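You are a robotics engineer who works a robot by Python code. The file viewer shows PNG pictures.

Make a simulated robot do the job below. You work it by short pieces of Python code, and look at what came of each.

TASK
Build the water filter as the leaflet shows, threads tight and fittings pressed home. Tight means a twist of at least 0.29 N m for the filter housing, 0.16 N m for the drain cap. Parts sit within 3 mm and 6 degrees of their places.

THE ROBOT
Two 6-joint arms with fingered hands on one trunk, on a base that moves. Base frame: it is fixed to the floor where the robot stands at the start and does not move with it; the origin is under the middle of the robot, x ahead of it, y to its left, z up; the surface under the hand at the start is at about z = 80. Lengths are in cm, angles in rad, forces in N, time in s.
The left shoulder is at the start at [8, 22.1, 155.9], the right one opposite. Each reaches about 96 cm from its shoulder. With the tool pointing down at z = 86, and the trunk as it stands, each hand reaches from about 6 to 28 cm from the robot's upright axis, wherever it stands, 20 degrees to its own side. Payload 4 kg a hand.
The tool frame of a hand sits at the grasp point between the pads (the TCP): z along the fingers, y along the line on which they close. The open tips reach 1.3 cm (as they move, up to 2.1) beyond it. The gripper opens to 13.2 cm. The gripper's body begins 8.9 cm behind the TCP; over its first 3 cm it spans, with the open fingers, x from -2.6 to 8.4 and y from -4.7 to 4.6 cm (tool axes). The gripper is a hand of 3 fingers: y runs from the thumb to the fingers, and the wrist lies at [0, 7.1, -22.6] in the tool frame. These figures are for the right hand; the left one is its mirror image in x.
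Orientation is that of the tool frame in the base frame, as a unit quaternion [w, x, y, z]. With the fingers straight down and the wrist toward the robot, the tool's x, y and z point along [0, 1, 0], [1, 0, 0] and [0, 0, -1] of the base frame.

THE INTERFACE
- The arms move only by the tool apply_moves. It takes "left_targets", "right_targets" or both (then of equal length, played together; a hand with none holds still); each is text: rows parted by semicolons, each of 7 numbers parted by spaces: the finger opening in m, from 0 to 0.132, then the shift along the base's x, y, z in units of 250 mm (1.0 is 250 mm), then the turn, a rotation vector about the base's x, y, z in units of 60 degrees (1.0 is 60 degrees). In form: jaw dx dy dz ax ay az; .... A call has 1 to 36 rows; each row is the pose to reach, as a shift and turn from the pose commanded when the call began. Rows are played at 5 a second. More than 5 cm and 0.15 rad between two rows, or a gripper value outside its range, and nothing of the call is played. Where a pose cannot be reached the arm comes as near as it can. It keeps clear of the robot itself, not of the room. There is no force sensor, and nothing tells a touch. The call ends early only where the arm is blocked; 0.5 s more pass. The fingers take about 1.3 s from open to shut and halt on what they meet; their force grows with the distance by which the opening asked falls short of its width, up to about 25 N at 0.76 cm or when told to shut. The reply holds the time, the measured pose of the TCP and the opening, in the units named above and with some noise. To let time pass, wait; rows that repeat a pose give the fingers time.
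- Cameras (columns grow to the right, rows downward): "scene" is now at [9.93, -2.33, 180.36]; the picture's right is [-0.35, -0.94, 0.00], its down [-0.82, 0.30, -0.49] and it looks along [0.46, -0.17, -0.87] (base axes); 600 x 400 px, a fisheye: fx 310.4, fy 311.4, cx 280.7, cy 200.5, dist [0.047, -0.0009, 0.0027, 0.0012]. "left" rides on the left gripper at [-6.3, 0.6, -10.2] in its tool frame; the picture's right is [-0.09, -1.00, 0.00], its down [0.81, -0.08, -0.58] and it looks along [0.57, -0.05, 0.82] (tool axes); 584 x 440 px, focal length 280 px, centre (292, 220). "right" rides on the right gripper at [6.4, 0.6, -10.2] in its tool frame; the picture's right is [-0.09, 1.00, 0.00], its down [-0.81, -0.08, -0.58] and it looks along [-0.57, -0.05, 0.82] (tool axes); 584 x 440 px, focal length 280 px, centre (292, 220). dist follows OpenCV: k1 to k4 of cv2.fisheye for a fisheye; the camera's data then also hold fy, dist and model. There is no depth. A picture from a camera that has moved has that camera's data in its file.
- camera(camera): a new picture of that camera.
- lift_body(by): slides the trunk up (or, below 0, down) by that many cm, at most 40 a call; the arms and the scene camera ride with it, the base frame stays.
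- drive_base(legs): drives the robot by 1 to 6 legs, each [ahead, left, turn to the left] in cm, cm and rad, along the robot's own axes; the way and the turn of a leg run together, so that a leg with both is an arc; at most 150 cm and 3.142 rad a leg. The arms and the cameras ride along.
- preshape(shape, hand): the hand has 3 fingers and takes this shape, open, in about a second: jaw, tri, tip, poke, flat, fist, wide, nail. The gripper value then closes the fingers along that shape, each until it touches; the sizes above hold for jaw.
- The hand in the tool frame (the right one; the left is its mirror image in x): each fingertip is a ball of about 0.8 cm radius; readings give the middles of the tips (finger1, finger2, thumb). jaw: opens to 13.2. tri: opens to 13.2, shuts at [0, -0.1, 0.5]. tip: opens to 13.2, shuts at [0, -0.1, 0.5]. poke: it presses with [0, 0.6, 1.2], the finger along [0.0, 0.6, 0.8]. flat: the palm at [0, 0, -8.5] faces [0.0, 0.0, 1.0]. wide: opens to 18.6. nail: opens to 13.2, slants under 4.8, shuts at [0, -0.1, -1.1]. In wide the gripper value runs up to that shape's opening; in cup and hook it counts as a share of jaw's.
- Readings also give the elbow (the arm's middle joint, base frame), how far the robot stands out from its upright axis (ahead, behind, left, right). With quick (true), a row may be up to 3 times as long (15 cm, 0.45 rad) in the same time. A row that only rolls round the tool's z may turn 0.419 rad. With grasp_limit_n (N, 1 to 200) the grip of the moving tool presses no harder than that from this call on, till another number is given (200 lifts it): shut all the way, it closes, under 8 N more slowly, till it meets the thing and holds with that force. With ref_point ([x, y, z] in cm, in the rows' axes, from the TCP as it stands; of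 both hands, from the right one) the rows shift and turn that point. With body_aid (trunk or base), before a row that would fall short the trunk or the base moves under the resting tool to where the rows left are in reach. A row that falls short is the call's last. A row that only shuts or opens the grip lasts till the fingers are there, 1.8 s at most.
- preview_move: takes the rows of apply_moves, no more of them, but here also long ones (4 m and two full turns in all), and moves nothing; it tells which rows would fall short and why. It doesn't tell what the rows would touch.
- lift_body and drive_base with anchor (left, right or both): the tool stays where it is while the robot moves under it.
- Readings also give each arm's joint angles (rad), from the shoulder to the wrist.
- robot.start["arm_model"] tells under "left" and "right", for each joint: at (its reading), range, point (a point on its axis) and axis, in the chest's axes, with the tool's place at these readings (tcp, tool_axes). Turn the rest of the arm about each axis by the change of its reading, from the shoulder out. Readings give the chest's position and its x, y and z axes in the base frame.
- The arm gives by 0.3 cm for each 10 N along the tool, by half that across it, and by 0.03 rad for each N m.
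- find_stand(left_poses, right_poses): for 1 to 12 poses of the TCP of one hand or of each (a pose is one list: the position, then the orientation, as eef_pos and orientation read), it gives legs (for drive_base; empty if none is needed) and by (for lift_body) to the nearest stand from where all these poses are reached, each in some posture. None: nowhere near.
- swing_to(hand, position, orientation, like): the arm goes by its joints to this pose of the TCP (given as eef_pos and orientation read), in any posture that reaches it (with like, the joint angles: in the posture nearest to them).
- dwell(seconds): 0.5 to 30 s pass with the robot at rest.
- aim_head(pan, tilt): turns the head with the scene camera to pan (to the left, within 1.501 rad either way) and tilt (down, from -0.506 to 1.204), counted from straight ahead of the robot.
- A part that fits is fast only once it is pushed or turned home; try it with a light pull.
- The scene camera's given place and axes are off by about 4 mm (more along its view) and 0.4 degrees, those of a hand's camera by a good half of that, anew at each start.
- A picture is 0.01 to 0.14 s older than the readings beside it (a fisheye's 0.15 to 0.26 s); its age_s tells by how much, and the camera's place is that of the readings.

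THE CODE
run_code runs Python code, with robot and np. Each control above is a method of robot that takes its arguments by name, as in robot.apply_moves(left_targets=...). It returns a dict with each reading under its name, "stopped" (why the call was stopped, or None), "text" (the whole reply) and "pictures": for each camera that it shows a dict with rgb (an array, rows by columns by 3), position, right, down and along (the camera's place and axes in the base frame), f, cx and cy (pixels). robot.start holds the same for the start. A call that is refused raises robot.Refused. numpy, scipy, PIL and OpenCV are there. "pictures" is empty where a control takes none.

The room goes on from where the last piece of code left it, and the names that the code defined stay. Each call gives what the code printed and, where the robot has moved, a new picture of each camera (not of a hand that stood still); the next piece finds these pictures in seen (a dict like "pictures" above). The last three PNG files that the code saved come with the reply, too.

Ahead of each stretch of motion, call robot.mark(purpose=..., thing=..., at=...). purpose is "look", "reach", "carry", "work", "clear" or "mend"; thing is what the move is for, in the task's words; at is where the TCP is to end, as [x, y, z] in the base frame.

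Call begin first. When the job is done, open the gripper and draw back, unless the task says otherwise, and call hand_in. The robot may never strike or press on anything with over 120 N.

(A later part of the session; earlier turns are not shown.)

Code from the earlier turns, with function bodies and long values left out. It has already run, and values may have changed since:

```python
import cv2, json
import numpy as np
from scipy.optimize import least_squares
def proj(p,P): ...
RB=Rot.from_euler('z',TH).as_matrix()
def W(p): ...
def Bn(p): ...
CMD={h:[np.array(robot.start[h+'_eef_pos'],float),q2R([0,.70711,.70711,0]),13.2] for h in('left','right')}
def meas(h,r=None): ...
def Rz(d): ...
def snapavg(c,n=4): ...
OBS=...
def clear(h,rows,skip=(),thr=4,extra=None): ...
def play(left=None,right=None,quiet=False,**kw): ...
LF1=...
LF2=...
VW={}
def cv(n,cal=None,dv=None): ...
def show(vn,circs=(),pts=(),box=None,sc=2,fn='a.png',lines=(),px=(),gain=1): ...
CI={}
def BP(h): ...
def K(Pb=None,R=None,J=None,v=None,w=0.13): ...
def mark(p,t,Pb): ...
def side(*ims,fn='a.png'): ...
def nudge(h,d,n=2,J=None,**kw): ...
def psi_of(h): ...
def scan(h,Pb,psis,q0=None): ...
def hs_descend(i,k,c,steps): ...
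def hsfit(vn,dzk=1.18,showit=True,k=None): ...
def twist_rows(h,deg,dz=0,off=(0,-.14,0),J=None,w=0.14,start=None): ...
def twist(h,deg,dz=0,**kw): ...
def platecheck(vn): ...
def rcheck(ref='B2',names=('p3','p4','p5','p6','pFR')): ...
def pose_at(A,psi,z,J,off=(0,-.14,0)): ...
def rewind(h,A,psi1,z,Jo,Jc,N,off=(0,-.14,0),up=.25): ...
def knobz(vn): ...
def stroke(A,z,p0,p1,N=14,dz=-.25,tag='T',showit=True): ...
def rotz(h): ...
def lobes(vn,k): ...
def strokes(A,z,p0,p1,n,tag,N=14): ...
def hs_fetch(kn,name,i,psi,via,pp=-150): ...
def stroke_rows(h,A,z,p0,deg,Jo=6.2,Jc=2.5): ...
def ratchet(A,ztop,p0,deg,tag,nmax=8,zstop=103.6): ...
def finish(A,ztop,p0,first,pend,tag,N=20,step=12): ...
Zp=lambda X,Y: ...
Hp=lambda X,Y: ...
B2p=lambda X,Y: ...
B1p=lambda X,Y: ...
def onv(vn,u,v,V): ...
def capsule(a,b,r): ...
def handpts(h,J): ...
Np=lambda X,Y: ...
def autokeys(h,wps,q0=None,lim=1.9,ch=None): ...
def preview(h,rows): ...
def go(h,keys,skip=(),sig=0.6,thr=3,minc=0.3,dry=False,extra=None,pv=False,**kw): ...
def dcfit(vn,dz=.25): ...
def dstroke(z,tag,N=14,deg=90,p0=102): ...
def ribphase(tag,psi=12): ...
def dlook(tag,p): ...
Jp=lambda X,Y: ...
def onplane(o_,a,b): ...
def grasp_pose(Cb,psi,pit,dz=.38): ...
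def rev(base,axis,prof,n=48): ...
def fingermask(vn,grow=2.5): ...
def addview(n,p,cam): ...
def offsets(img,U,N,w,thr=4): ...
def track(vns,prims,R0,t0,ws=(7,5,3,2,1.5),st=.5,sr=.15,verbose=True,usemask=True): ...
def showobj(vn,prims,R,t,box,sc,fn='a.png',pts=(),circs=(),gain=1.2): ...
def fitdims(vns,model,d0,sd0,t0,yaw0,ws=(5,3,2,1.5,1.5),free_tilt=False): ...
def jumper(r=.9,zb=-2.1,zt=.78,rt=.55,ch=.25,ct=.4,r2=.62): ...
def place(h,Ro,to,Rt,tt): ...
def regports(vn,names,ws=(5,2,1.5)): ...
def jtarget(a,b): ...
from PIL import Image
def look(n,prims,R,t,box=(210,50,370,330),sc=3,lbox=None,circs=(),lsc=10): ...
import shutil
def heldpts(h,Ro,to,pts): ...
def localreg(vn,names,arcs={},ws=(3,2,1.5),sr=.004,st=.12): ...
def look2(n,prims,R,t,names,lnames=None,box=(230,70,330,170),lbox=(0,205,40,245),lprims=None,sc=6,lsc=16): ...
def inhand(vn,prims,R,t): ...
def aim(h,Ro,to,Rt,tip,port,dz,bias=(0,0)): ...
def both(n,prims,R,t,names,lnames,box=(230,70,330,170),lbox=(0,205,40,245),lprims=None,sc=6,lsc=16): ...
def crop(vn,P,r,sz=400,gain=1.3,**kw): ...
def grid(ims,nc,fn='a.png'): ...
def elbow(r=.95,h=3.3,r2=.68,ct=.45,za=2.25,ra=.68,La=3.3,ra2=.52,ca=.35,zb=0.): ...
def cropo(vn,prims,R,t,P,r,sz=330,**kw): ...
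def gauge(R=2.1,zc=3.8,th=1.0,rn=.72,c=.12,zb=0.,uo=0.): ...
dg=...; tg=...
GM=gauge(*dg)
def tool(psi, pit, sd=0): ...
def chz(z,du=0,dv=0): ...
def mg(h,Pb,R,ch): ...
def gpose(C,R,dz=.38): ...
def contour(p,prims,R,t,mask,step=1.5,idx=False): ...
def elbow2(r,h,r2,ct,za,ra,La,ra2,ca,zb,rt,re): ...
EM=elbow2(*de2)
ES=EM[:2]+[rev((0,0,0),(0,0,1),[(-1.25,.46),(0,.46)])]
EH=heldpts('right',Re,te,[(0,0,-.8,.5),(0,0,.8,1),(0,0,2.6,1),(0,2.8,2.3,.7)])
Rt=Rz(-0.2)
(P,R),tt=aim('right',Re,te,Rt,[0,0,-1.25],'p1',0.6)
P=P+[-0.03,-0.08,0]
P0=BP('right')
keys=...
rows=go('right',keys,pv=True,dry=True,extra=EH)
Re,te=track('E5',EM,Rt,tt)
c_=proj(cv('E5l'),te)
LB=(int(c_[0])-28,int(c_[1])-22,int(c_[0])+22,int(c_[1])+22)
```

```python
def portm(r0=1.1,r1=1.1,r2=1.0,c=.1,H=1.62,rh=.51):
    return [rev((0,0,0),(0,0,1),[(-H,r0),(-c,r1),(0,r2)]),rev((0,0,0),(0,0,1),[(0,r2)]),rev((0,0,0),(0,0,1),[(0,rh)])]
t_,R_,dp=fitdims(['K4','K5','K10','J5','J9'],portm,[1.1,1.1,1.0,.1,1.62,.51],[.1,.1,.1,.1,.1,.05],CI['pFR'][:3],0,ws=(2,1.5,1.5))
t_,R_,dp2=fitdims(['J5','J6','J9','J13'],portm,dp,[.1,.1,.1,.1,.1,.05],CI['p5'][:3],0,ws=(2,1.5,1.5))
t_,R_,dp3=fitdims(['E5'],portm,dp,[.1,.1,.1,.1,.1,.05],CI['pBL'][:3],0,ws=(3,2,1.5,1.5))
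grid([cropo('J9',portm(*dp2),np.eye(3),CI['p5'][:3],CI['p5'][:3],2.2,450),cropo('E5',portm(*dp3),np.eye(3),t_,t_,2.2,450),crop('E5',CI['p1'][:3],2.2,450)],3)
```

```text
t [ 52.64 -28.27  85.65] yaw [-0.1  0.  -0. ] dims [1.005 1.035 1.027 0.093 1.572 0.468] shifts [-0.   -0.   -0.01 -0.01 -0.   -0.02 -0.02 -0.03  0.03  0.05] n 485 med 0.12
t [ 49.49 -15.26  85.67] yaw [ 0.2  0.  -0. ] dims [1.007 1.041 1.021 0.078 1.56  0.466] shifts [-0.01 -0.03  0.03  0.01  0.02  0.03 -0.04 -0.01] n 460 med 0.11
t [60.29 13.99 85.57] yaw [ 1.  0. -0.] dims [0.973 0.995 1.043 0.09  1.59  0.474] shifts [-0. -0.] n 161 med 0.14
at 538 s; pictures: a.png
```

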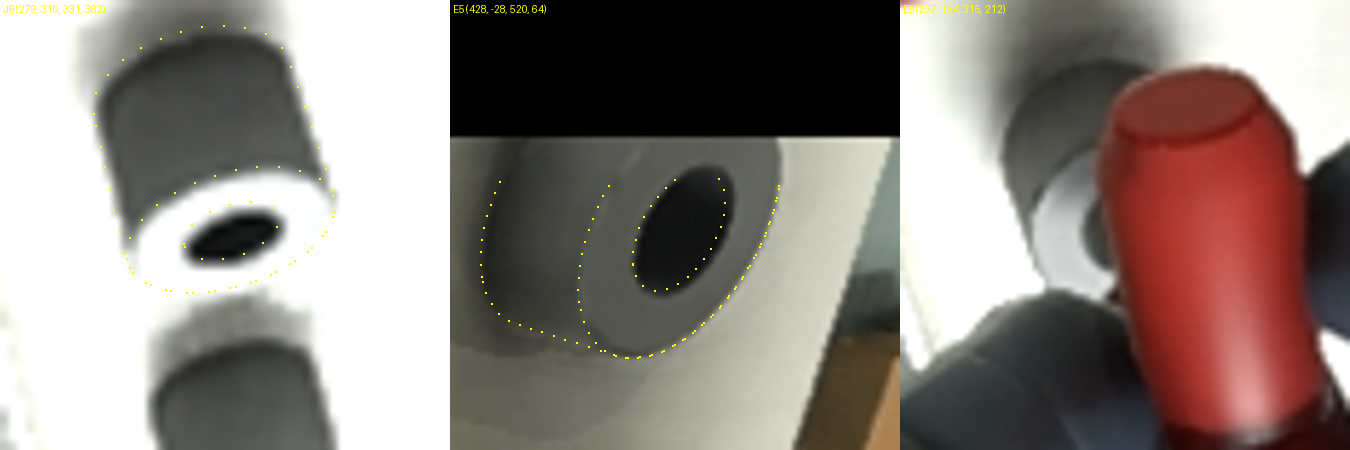

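```python
PM=[rev((0,0,0),(0,0,1),[(-1.58,1.02),(0,1.02)]),rev((0,0,0),(0,0,1),[(0,1.02)]),rev((0,0,0),(0,0,1),[(0,.48)])]
def objmask(vn,held,grow=3):
    m=fingermask(vn) if 'tips' in VW[vn] else np.zeros((440,584),np.uint8);p=cv(vn);m2=np.zeros_like(m)
    for prims,R,t in held:
        for x in prims:cv2.fillConvexPoly(m2,cv2.convexHull(proj(p,x@R.T+t).round().astype(np.int32)),1)
    return m|cv2.dilate(m2,np.ones((2*grow+1,2*grow+1),np.uint8))
def landreg(vn,names,held=(),ws=(4,2.5,1.5),sr=.004,st=.12,wts={},grow=2):
    m=objmask(vn,held,grow);sg=np.r_[np.ones(3)*st,np.ones(3)*sr];d=VW[vn]['dv'].copy()
    for w in ws:
        D=[];p=cv(vn,dv=d)
        for n in names:
            X,N,U=contour(p,PM,np.eye(3),CI[n][:3],m,1.0)
            if len(X)<6:continue
            o,ok=offsets(p['img'],U,N,w,thr=6)
            if ok.sum()>5:D.append((n,X[ok]+CI[n][:3],N[ok],(U+N*o[:,None])[ok]))
        res=lambda d:[((proj(cv(vn,dv=d),X)-E)*N).sum(1) for n,X,N,E in D]
        def g(d):
            s=max(.4,w/4);return np.r_[np.concatenate([np.sign(r)*s*np.sqrt(np.log1p((r/s)**2))*wts.get(x[0],1)*np.sqrt(12/len(r))/.3 for r,x in zip(res(d),D)]),d/sg]
        d=least_squares(g,d).x
    VW[vn]['dv']=d;print('  ',vn,'dv',np.round(d,3),[(x[0],len(r),round(float(np.median(np.abs(r))),2)) for r,x in zip(res(d),D)])
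    return np.concatenate([proj(cv(vn),x[1]) for x in D])
U=landreg('E5',['p1','pBL'],[(EM,Re,te)],wts={'pBL':.4})
Re,te=track('E5',EM,Re,te);print('tip',np.round(te+Re@[0,0,-1.25]-CI['p1'][:3],2))
crop('E5',CI['p1'][:3]+[0,0,.5],3,800,px=[U]).save('a.png')
```

```text
E5 dv [ 0.009  0.018 -0.078 -0.001  0.001 -0.   ] [('p1', 88, 0.2), ('pBL', 242, 0.23)]
['E5'] t [49.66  8.77 87.37] rot [-0.2 -0.7 -0.1] n 188 med 0.26 mean -0.02
tip [0.1  0.02 0.49]
at 538 s; pictures: a.png
```

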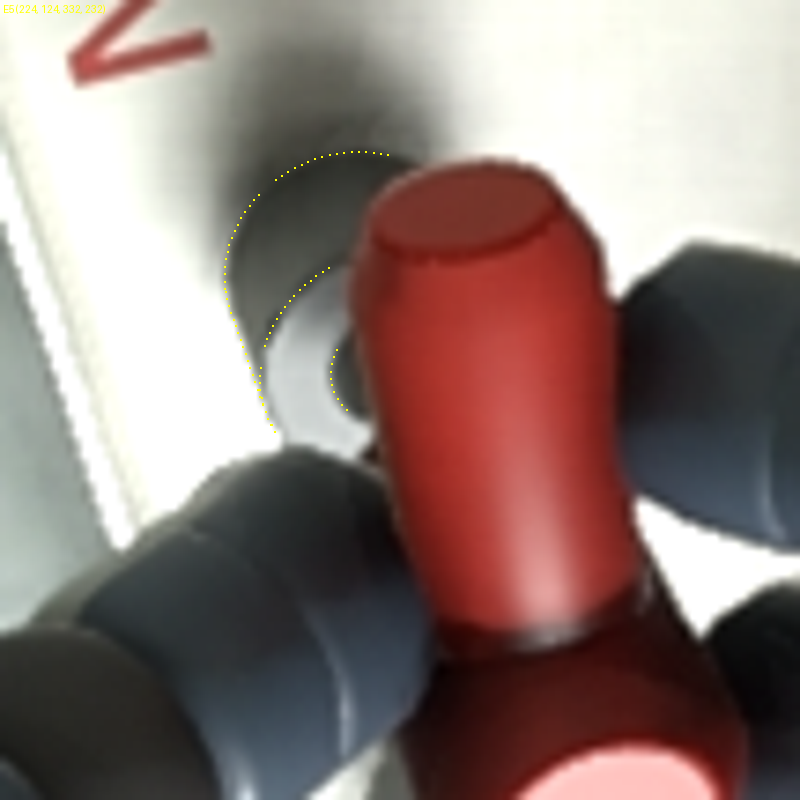

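```python
P0=BP('right');R0=CMD['right'][1]
mark('work','red elbow',P0+[0,0,-1.8])
play(right=[(W(P0+d),R0,0.0) for d in np.array([[-0.05,0.02,-0.2],[-0.06,0.03,-0.4],[-0.06,0.03,-0.6],[-0.06,0.03,-0.8]])])
def elook(n,R,t):
    addview(n,snapavg('right'),'right');R,t=track(n,EM,R,t,verbose=False);U=landreg(n,['p1','pBL'],[(EM,R,t)],wts={'pBL':.4})
    R,t=track(n,EM,R,t);print('tip',np.round(t+R@[0,0,-1.25]-CI['p1'][:3],2))
    crop(n,CI['p1'][:3]+[0,0,1],3,700,px=[U,contour(cv(n),EM,R,t,fingermask(n),2.5)[2]]).save('a.png');return R,t
Re,te=elook('E6',Re,te-[0,0,.7])
```

```text
right at [49.74  9.8  89.02] err [ 0.21  0.04 -0.18] rot [-0.1 -0.1  0.4] grip 1.32 q [-0.841, 0.386, 0.0, 1.004, 0.284, -1.74, 0.942]
   E6 dv [-0.06   0.037  0.063 -0.    -0.004 -0.002] [('p1', 42, 0.12), ('pBL', 266, 0.28)]
['E6'] t [49.59  8.86 86.58] rot [0.9 0.3 0. ] n 174 med 0.25 mean -0.04
tip [ 0.    0.13 -0.3 ]
at 539 s; pictures: scene, right, a.png
```

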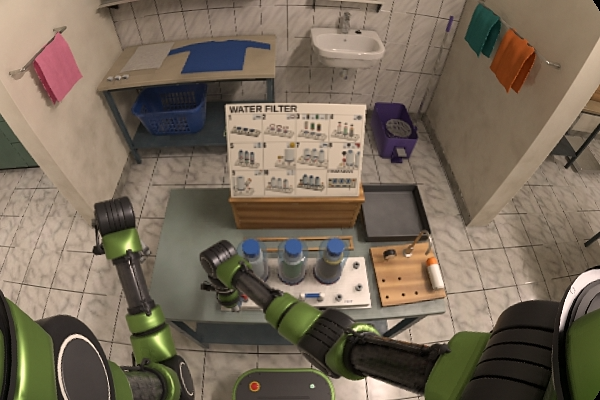

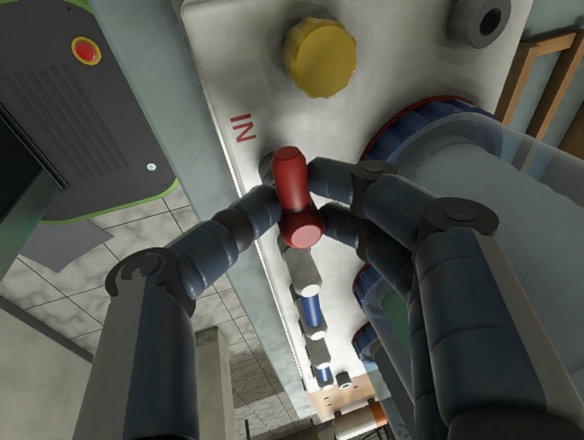

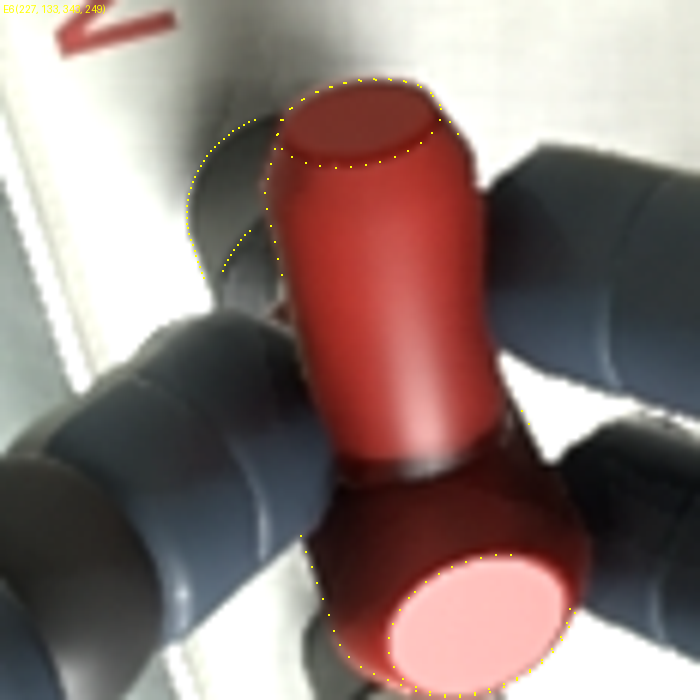

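```python
nudge('right',[0,-0.03,-0.6],3)
e_=Bn(meas('right')[0]-CMD['right'][0])
if e_[2]<0.15:
    nudge('right',[0,0,-0.75],4,grasp_limit_n=20)
Re,te=elook('E7',Re,np.r_[te[:2],85.7])
```

```text
right at [49.63  9.72 88.43] err [ 0.09 -0.01 -0.17] rot [-0.1 -0.2  0.4] grip 1.32 q [-0.841, 0.389, 0.0, 0.977, 0.283, -1.721, 0.937]
  right at [49.59  9.74 88.14] err [0.05 0.   0.29] rot [-0.1 -0.2  0.4] grip 1.34 q [-0.841, 0.4, 0.0, 0.949, 0.283, -1.703, 0.932]
   E7 dv [-0.069  0.03  -0.097  0.    -0.001  0.001] [('p1', 22, 0.07), ('pBL', 301, 0.26)]
['E7'] t [49.57  8.84 85.57] rot [ 0.2  0.3 -0. ] n 165 med 0.17 mean -0.06
tip [-0.02  0.09 -1.31]
at 541 s; pictures: scene, right, a.png
```

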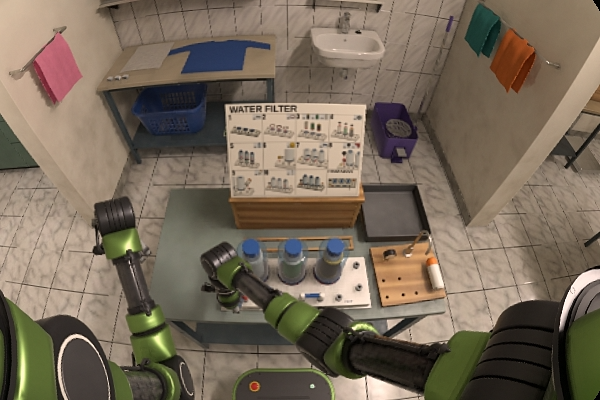

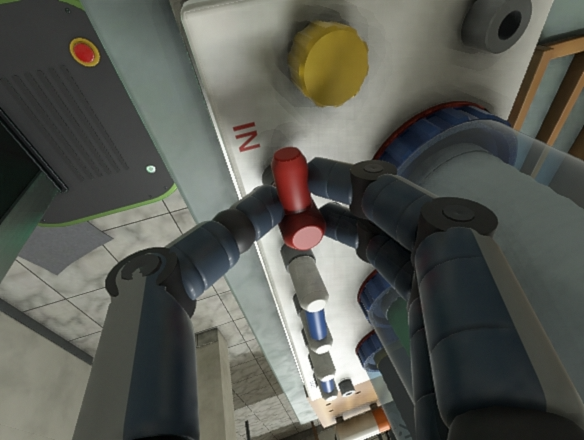

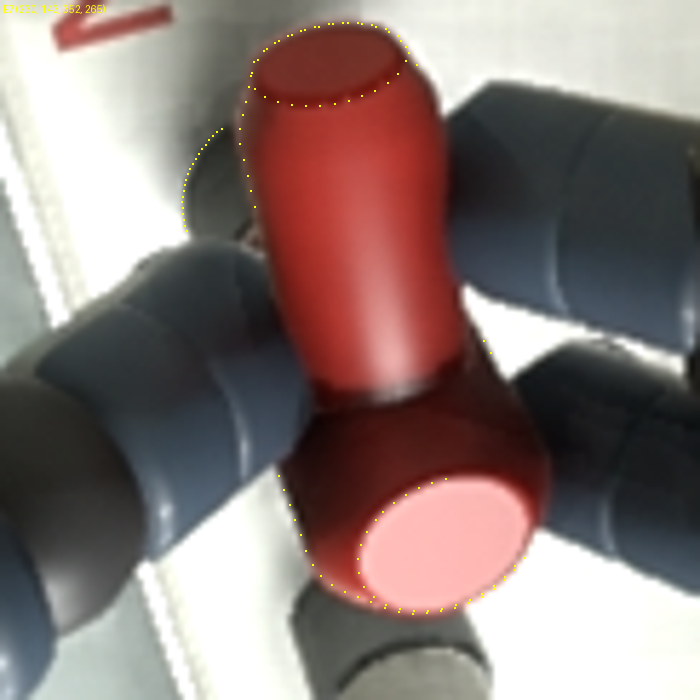

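```python
nudge('right',[0,0,-0.17],2)
Re,te=elook('E8',Re,te)
nudge('right',[0,0,0.95],3)
Re,te=elook('E9',Re,te)
```

```text
right at [49.59  9.74 88.1 ] err [0.05 0.   0.42] rot [-0.1 -0.2  0.4] grip 1.4 q [-0.841, 0.401, 0.0, 0.942, 0.283, -1.698, 0.93]
   E8 dv [-0.067  0.009 -0.071  0.    -0.001  0.001] [('p1', 22, 0.06), ('pBL', 311, 0.3)]
['E8'] t [49.57  8.83 85.56] rot [0.3 0.4 0. ] n 166 med 0.19 mean -0.06
tip [-0.02  0.09 -1.32]
  right at [49.56  9.74 88.65] err [0.03 0.01 0.02] rot [-0.1 -0.2  0.4] grip 1.34 q [-0.843, 0.387, 0.0, 0.983, 0.283, -1.723, 0.939]
   E9 dv [-0.023  0.062 -0.135  0.001 -0.002 -0.001] [('p1', 35, 0.11), ('pBL', 281, 0.29)]
['E9'] t [49.53  8.83 86.06] rot [ 0.4 -0.9  0.1] n 168 med 0.16 mean -0.03
tip [-0.03  0.09 -0.82]
at 543 s; pictures: scene, right, a.png
```

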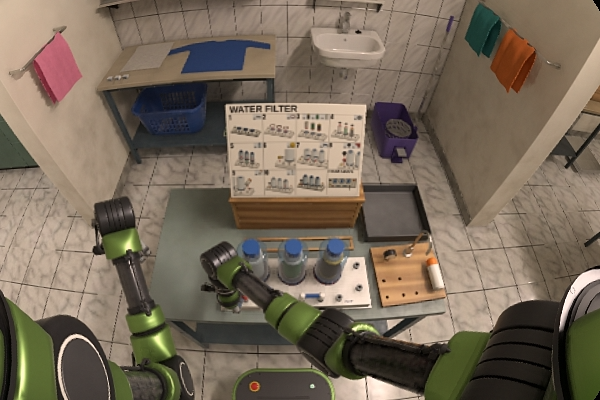

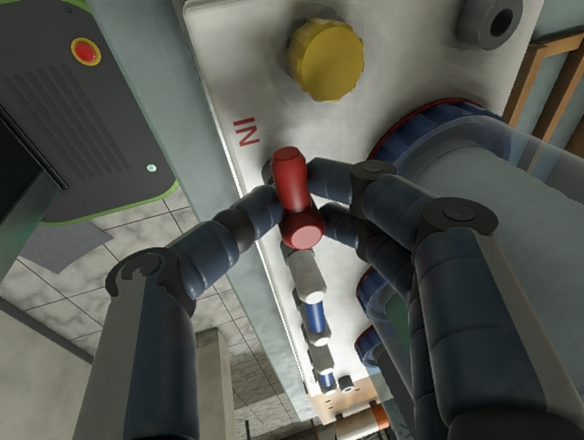

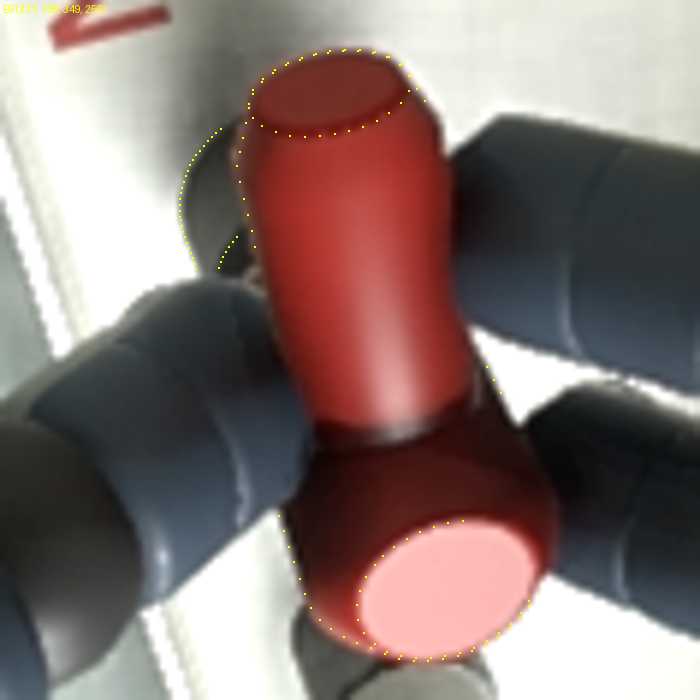

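```python
mark('work','red elbow',BP('right')+[0,0,-0.7])
nudge('right',[0,0,-1.3],5,grasp_limit_n=25)
Re,te=elook('E10',Re,te-[0,0,.55])
```

```text
right at [49.68  9.8  87.94] err [0.15 0.07 0.61] rot [ 0.  -0.1  0.3] grip 1.4 q [-0.841, 0.407, 0.0, 0.934, 0.281, -1.693, 0.93]
   E10 dv [ 0.037 -0.105 -0.052  0.002  0.     0.002] [('p1', 15, 0.06), ('pBL', 308, 0.29)]
['E10'] t [49.57  8.82 85.55] rot [0.1 0.  0.2] n 170 med 0.19 mean -0.06
tip [-0.01  0.08 -1.33]
at 545 s; pictures: scene, right, a.png
```

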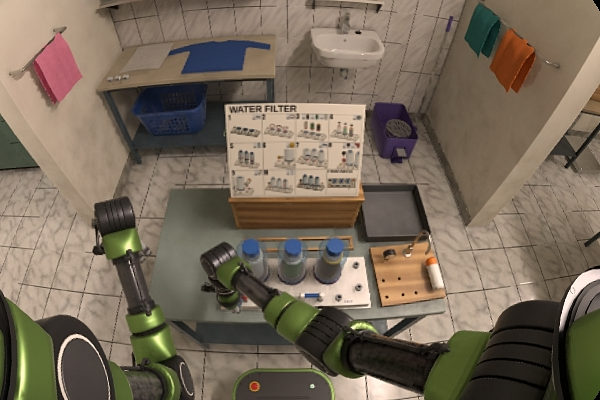

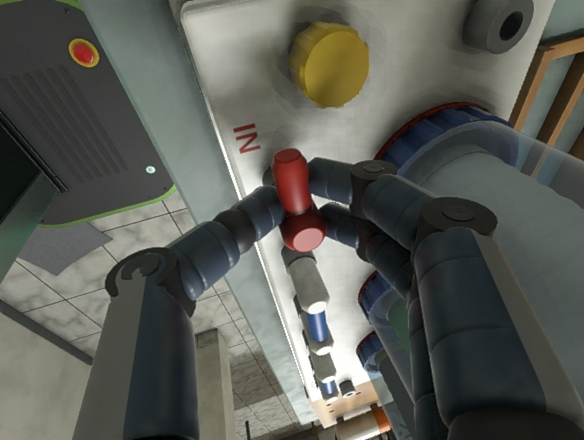

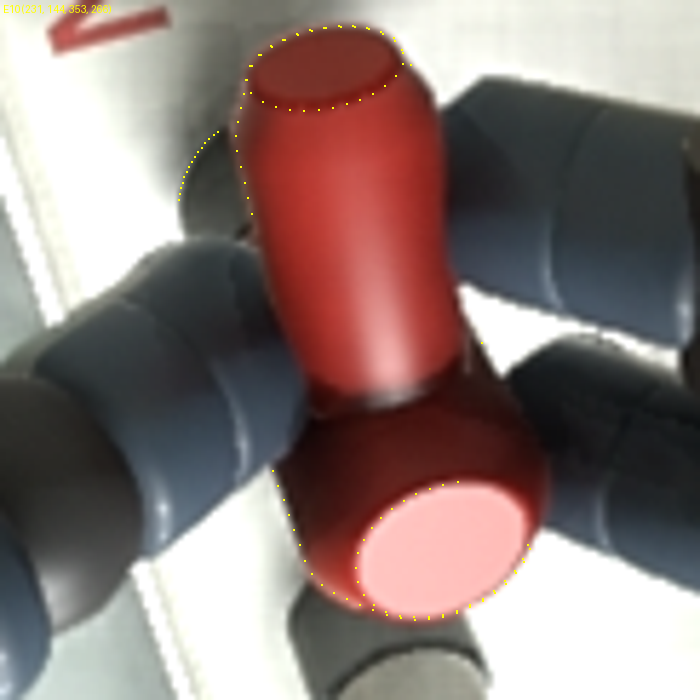

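```python
nudge('right',[0,0,-0.32],2)
Re,te=elook('E11',Re,te);shutil.copy('a.png','b.png')
nudge('right',[0,0,1.4],4)
Re,te=elook('E12',Re,te)
```

```text
right at [49.51  9.71 87.76] err [-0.02 -0.02  0.75] rot [-0.1 -0.2  0.4] grip 1.58 q [-0.841, 0.408, 0.0, 0.922, 0.283, -1.686, 0.929]
   E11 dv [-0.06   0.028 -0.156  0.001 -0.     0.003] [('p1', 24, 0.05), ('pBL', 322, 0.3)]
['E11'] t [49.57  8.8  85.52] rot [-0.   0.   0.2] n 170 med 0.19 mean -0.08
tip [-0.01  0.06 -1.36]
  right at [49.6   9.76 88.36] err [ 0.07  0.03 -0.05] rot [ 0.  -0.1  0.3] grip 1.48 q [-0.841, 0.393, 0.0, 0.967, 0.284, -1.716, 0.935]
   E12 dv [-0.066  0.113 -0.056 -0.    -0.004 -0.   ] [('p1', 44, 0.13), ('pBL', 290, 0.21)]
['E12'] t [49.61  8.9  86.13] rot [1.6 0.  0.6] n 177 med 0.25 mean -0.11
tip [ 0.03  0.19 -0.75]
at 547 s; pictures: scene, right, b.png, a.png
```

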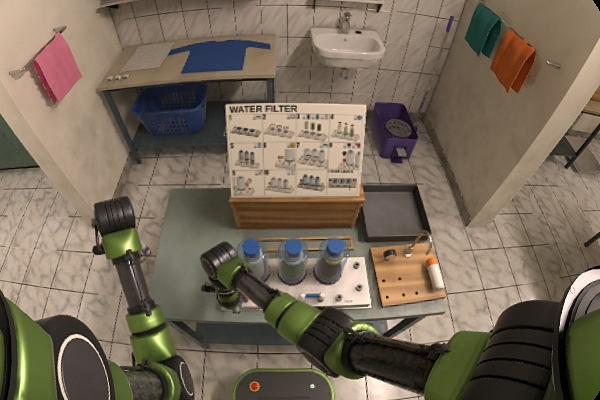

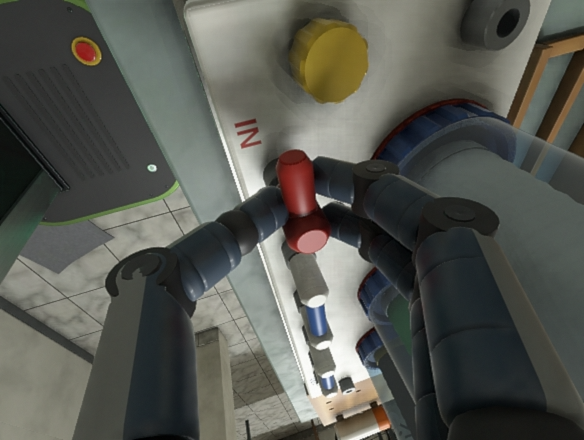

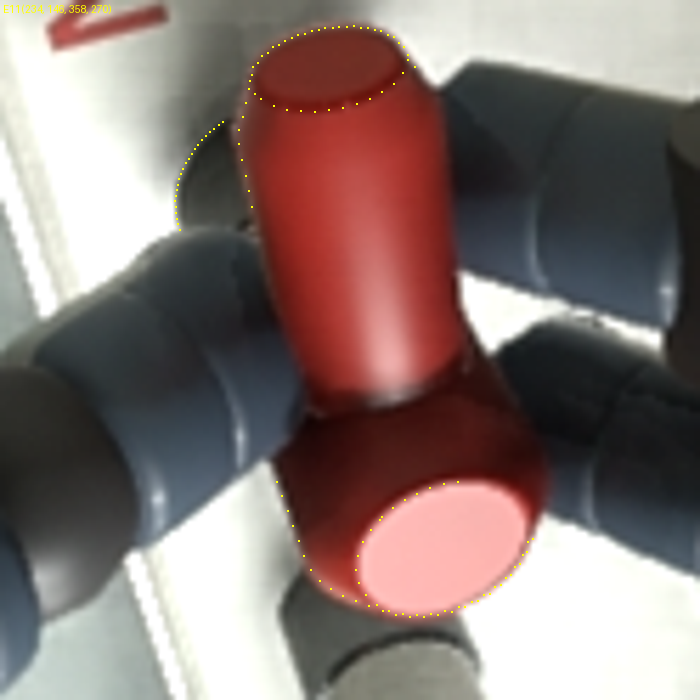

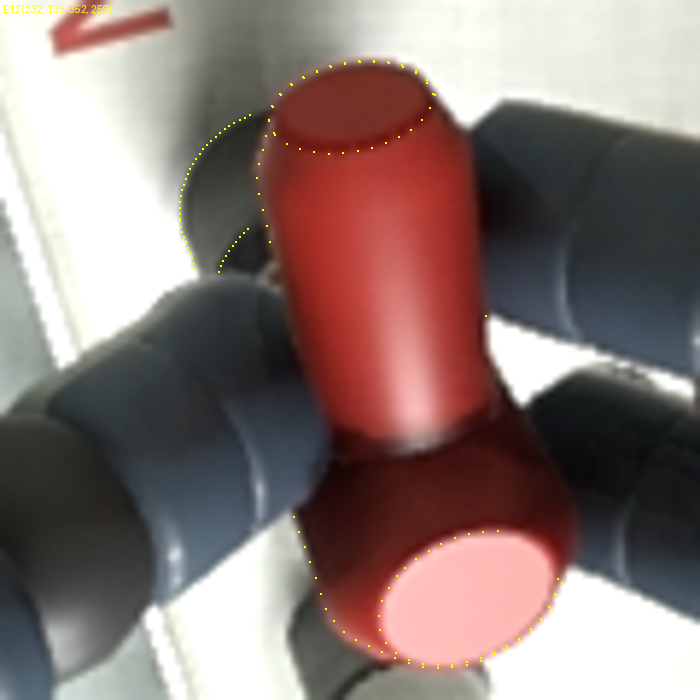

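```python
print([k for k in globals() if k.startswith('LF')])
Image.fromarray(np.rot90(LF1['rgb'],1)).resize((1100,1460),Image.LANCZOS).save('a.png')
Image.fromarray(np.rot90(LF2['rgb'],1)[120:460]).resize((1540,1190),Image.LANCZOS).save('b.png')
```

```text
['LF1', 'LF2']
at 547 s; pictures: a.png, b.png
```

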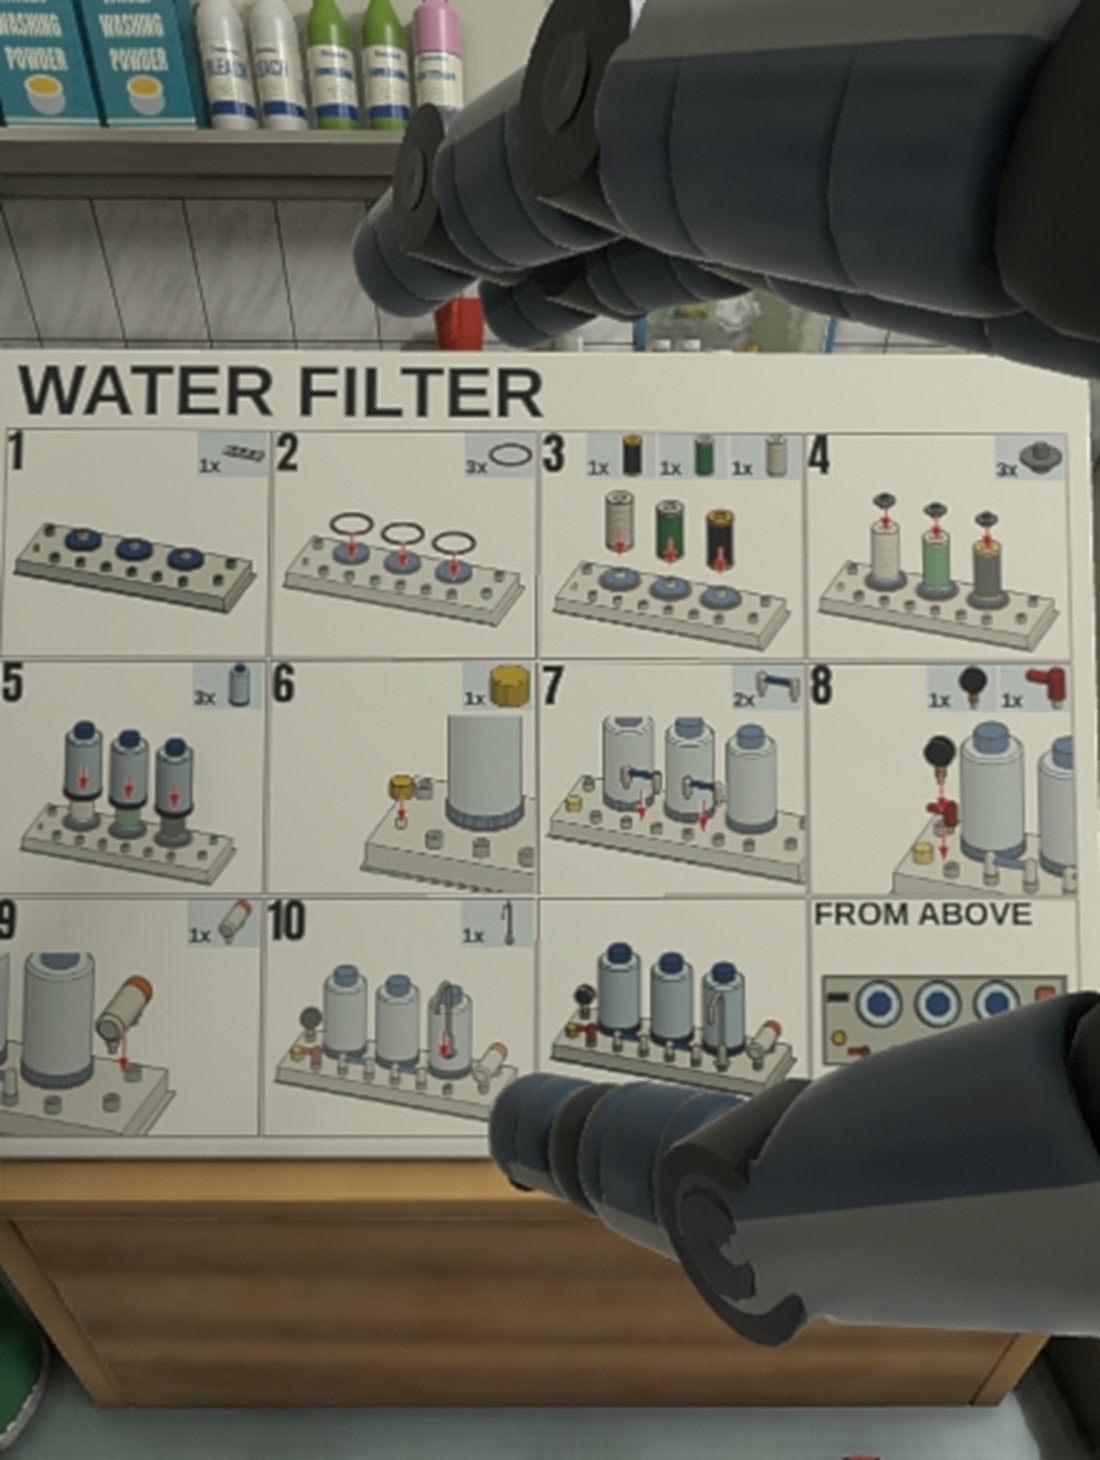

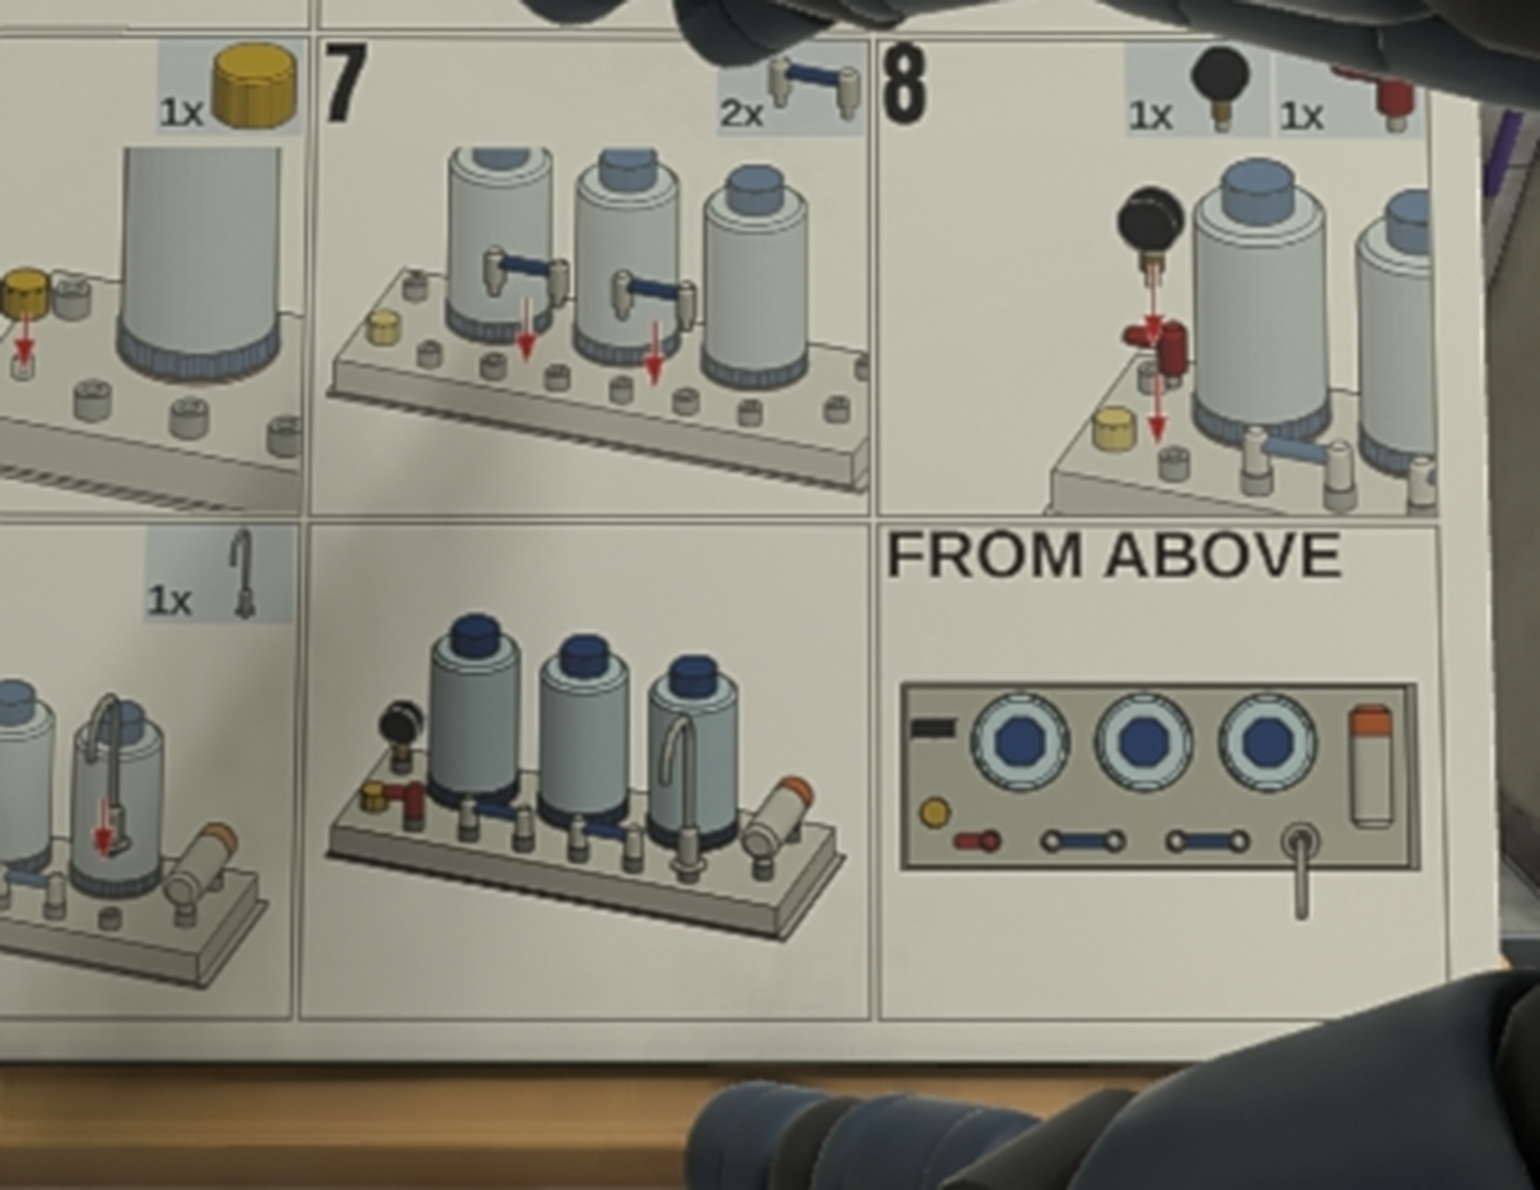

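```python
def zto(z,n=2,**kw):
    nudge('right',[0,0,z-BP('right')[2]],n,quiet=True,**kw)
def est(n):
    global Re,te
    Re,te=elook(n,Re,te);print('   cmd z %.2f  read z %.2f  cam z %.2f  origin %.2f'%(BP('right')[2],Bn(meas('right')[0])[2],cv(n)['position'][2],te[2]))
print('cmd z %.2f'%BP('right')[2],[ (n,round(cv(n)['position'][2],2)) for n in('E6','E7','E8','E9','E10','E11','E12')])
mark('work','red elbow',BP('right')+[0,0,-0.6])
zto(87.9,3);te=te-[0,0,.35];est('E13')
zto(87.25,3);te[2]=85.55;est('E14')
zto(88.02,3);est('E15')
```

```text
cmd z 88.41 [('E6', np.float64(98.22)), ('E7', np.float64(97.11)), ('E8', np.float64(97.04)), ('E9', np.float64(97.64)), ('E10', np.float64(97.0)), ('E11', np.float64(96.7)), ('E12', np.float64(97.38))]
   E13 dv [-0.023  0.191 -0.093 -0.002 -0.     0.003] [('p1', 30, 0.06), ('pBL', 309, 0.27)]
['E13'] t [49.61  8.85 85.7 ] rot [0.7 0.1 0.3] n 165 med 0.23 mean -0.09
tip [ 0.03  0.12 -1.18]
   cmd z 87.90  read z 87.83  cam z 96.94  origin 85.70
   E14 dv [-0.01  -0.035  0.039  0.    -0.001  0.002] [('p1', 19, 0.06), ('pBL', 311, 0.27)]
['E14'] t [49.6   8.83 85.55] rot [0.2 0.4 0.1] n 161 med 0.20 mean -0.07
tip [ 0.01  0.09 -1.33]
   cmd z 87.25  read z 87.68  cam z 96.71  origin 85.55
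   E15 dv [-0.018  0.088 -0.057 -0.001 -0.     0.001] [('p1', 23, 0.08), ('pBL', 312, 0.24)]
['E15'] t [49.58  8.84 85.57] rot [0.3 0.3 0.1] n 169 med 0.23 mean -0.06
tip [-0.01  0.1  -1.31]
   cmd z 88.02  read z 87.75  cam z 96.81  origin 85.57
at 549 s; pictures: scene, right, a.png
```

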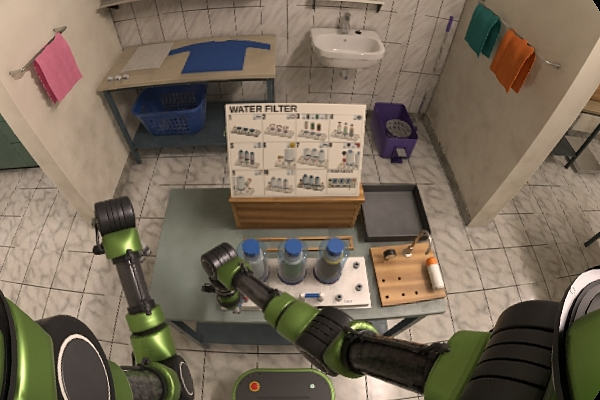

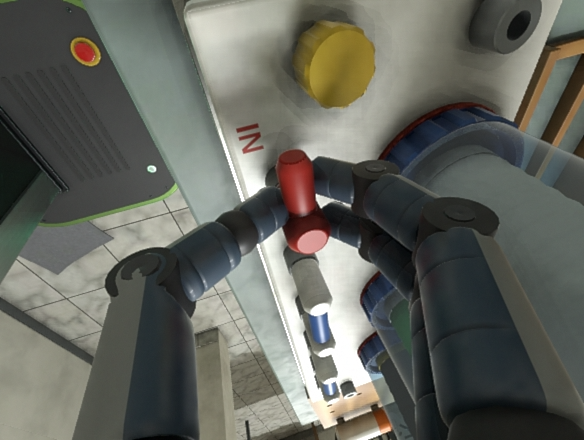

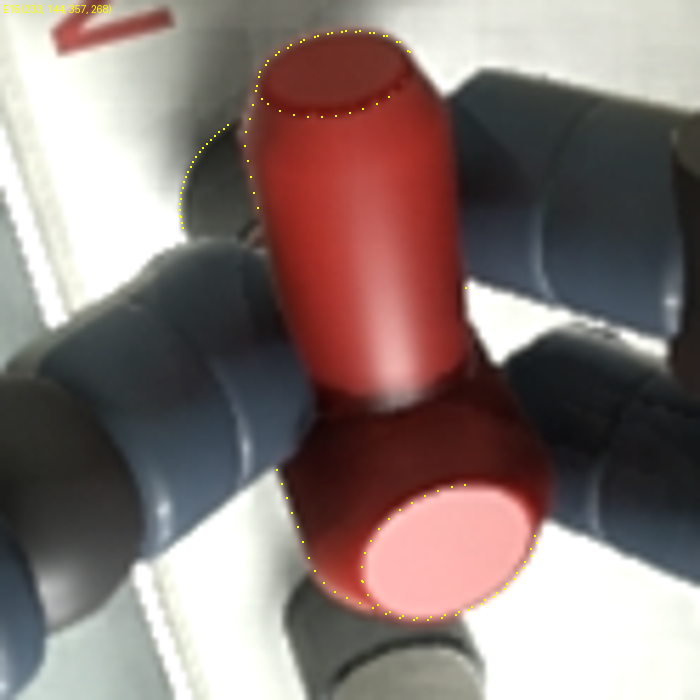

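```python
P0=BP('right');R0=CMD['right'][1]
mark('clear','red elbow',P0+[-1,0,4])
play(right=[(W(P0+[0,0,-0.35]),R0,0.0),(W(P0+[0,0,-0.35]),R0,1.7),(W(P0+[0,0,-0.2]),R0,2.8)])
Re,te=elook('E16',Re,te)
OBS['elb']=capsule((49.59,8.74,87.85),(49.6,11.5,87.85),0.7);OBS['elb1']=('cyl',49.59,8.74,1.0,84,89.15)
```

```text
right at [49.6   9.73 87.78] err [ 0.07 -0.   -0.04] rot [-0.1 -0.1  0.3] grip 2.88 q [-0.841, 0.403, 0.0, 0.935, 0.281, -1.691, 0.929]
   E16 dv [ 0.057 -0.049 -0.032  0.001  0.001  0.002] [('p1', 25, 0.05), ('pBL', 304, 0.23)]
['E16'] t [49.59  8.83 85.57] rot [ 0.2 -0.2  0. ] n 240 med 0.18 mean -0.05
tip [ 0.02  0.08 -1.31]
at 550 s; pictures: scene, right, a.png
```

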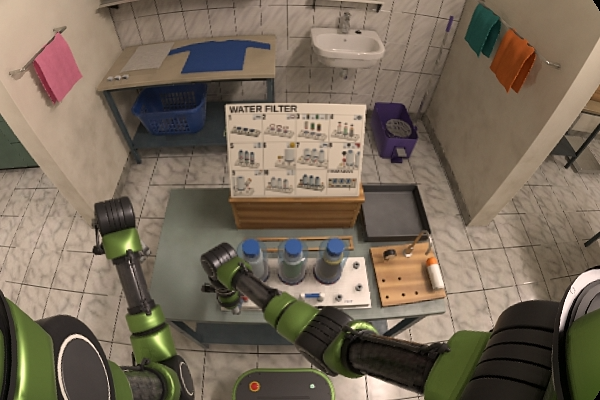

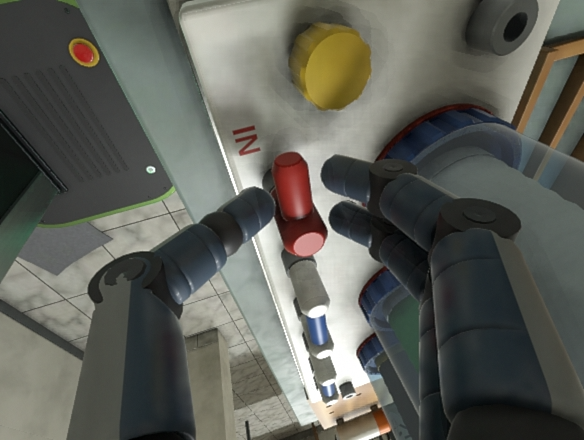

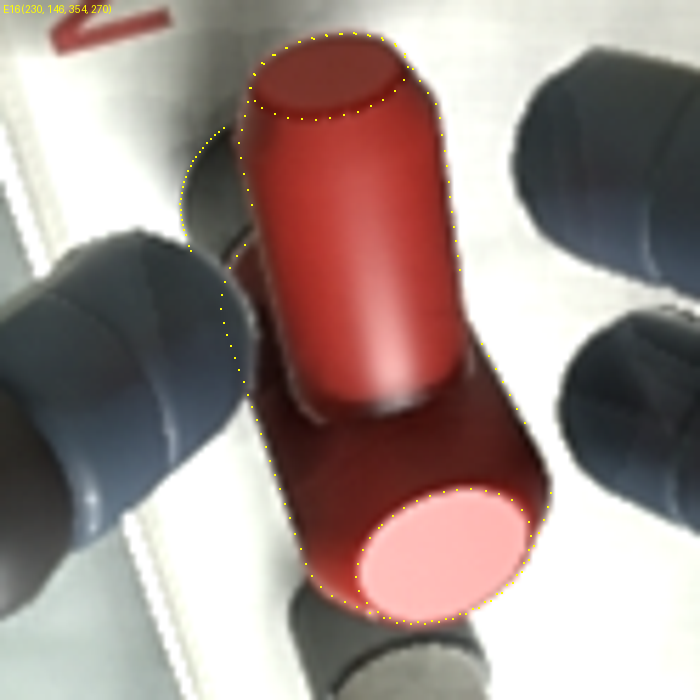

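```python
for z_ in(143,144.5,146):
  for sd_ in(6,9):
    print(z_,sd_,[mg('right',[60.34,14.2,zz],tool(0,p_,sd_),chz(z_)) for p_ in(6,9,12) for zz in(89.5,91.8)])
for sd_ in(6,9):print('board',[mg('right',[63.6,-40.5,zz],RB@Rz(3.5)@RB.T@tool(0,p_,sd_),chz(155.8)) for p_ in(6,9,12) for zz in(86.3,89)])
print(proj(cv('E5l'),CI['pBL'][:3]))
show('E5l',circs=[CI['pBL']],pts=[CI['pBL'][:3]+[0,0,3.85]],sc=2)
```

```text
143 6 ['J6  0.07/0.59', 'J6 -0.02/0.71', 'J6  0.05/0.70', 'J6 -0.03/0.80', 'J6  0.05/0.80', 'J6 -0.03/0.88']
143 9 ['J6  0.11/0.44', 'J6 -0.00/0.61', 'J6  0.07/0.60', 'J6 -0.02/0.72', 'J6  0.06/0.71', 'J6 -0.02/0.81']
144.5 6 ['J6  0.14/0.47', 'J6  0.03/0.63', 'J6  0.11/0.62', 'J6  0.02/0.74', 'J6  0.10/0.73', 'J6  0.02/0.83']
144.5 9 ['   --      ', 'J6  0.06/0.51', 'J6  0.14/0.49', 'J6  0.04/0.65', 'J6  0.12/0.63', 'J6  0.03/0.75']
146 6 ['   --      ', 'J6  0.10/0.54', 'J6  0.18/0.51', 'J6  0.08/0.67', 'J6  0.16/0.65', 'J6  0.07/0.77']
146 9 ['   --      ', 'J6  0.16/0.35', 'J4  0.24/0.28', 'J6  0.10/0.56', 'J6  0.19/0.53', 'J6  0.08/0.68']
board ['J6  0.28/0.62', 'J6  0.16/0.82', 'J6  0.28/0.74', 'J6  0.17/0.91', 'J6  0.30/0.84', 'J6  0.19/0.98']
board ['J6  0.28/0.64', 'J6  0.16/0.83', 'J6  0.28/0.76', 'J6  0.17/0.92', 'J6  0.30/0.85', 'J6  0.20/1.00']
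[183.354 208.746]
at 550 s; pictures: a.png
```

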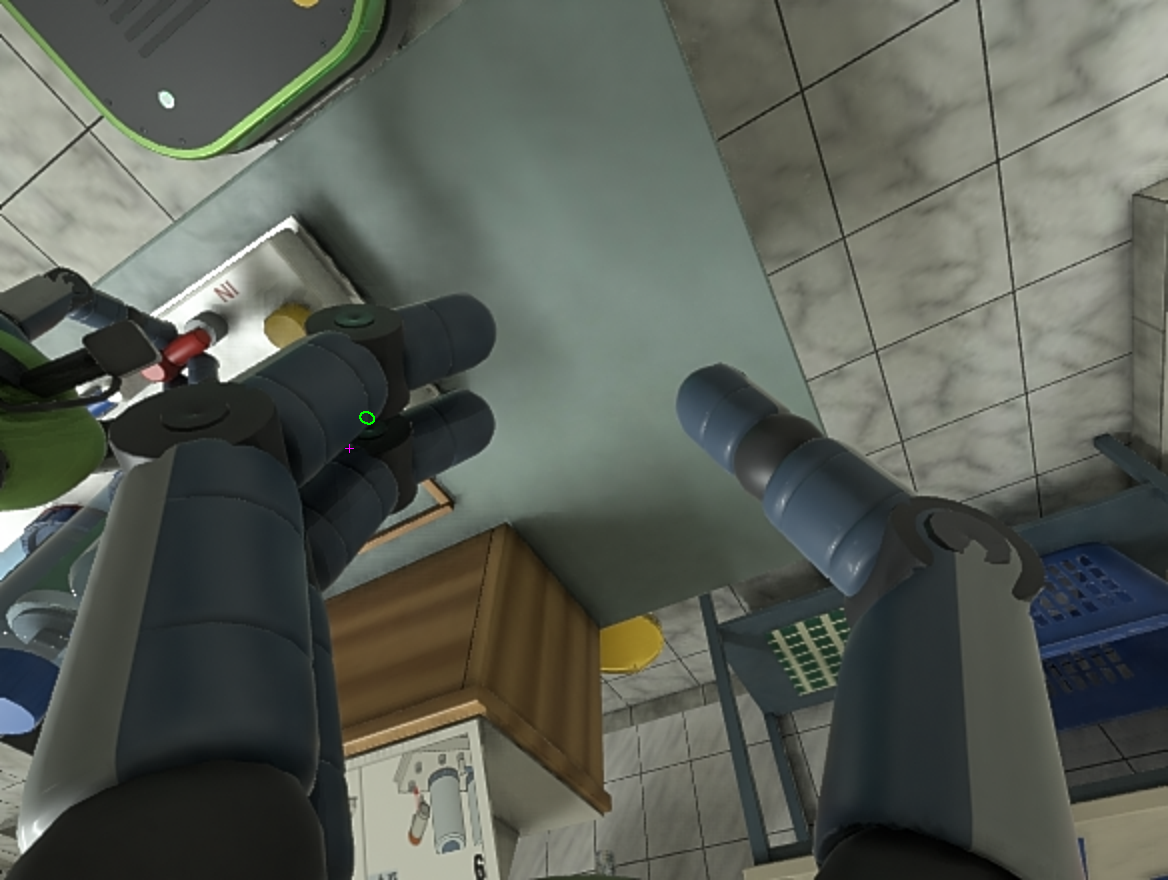

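```python
Rga=Rz(3.6);Rg=RB@Rga@RB.T@tool(0,10,7);Pg=gpose(tg+Rga@[0,0.1,dg[1]+.35],Rg,.4);print(Pg)
P0=BP('right')
keys=[K(P0+[-0.9,0.3,4.0],tool(-3,18,5),2.8,v=2),K((48.2,0,92.6),tool(0,23,2),3.0),K((48.4,-14,92.8),tool(0,25,0),3.2),K((48.9,-26,92.8),tool(1,22,2),3.4),K((56,-36,92.8),tool(3,15,5),3.6),K(Pg+[-1.2,0.7,5.6],Rg,3.6),K(Pg+[-0.6,0.4,3.6],Rg,3.6,v=1.5)]
mark('reach','gauge',Pg)
if go('right',keys,pv=True,skip=('elb','elb1')):
    Rga,tg2=look('Ga1',GM,Rga,tg,box=(200,90,390,300),sc=4.5)
```

```text
[ 63.562 -40.456  86.588]
right 20 rows; margins [1.01 0.94 0.73 2.58 0.   2.06] err 0.0002 jump 0.17 bad [] end q [ 0.23  0.38  0.    1.03 -0.26 -1.88 -0.29]
  clearance {'plate': (2.5, 0, 8), 'H1': (1.2, 0, 6), 'dcap': (2.1, 0, 0), 'p1': (1.2, 0, 8), 'jA': (2.9, 4, 8), 'jA1': (2.5, 4, 8), 'H2': (2.1, 6, 5), 'jA2': (3.0, 6, 8), 'jB1': (2.7, 7, 8), 'jB': (3.0, 8, 8), 'H3': (1.6, 10, 1), 'jB2': (2.8, 9, 8), 'gauge': (1.3, 19, 0)}
  right at [ 62.92 -40.2   90.11] err [-0.04 -0.14 -0.08] rot [ 0.2 -0.4  0.2] grip 3.34 q [0.234, 0.361, 0.0, 1.068, -0.262, -1.887, -0.297]
['Ga1'] t [ 64.16 -40.58  81.77] rot [ 1.5 -2.1  4.9] n 119 med 0.24 mean -0.00
at 555 s; pictures: scene, right, a.png
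```

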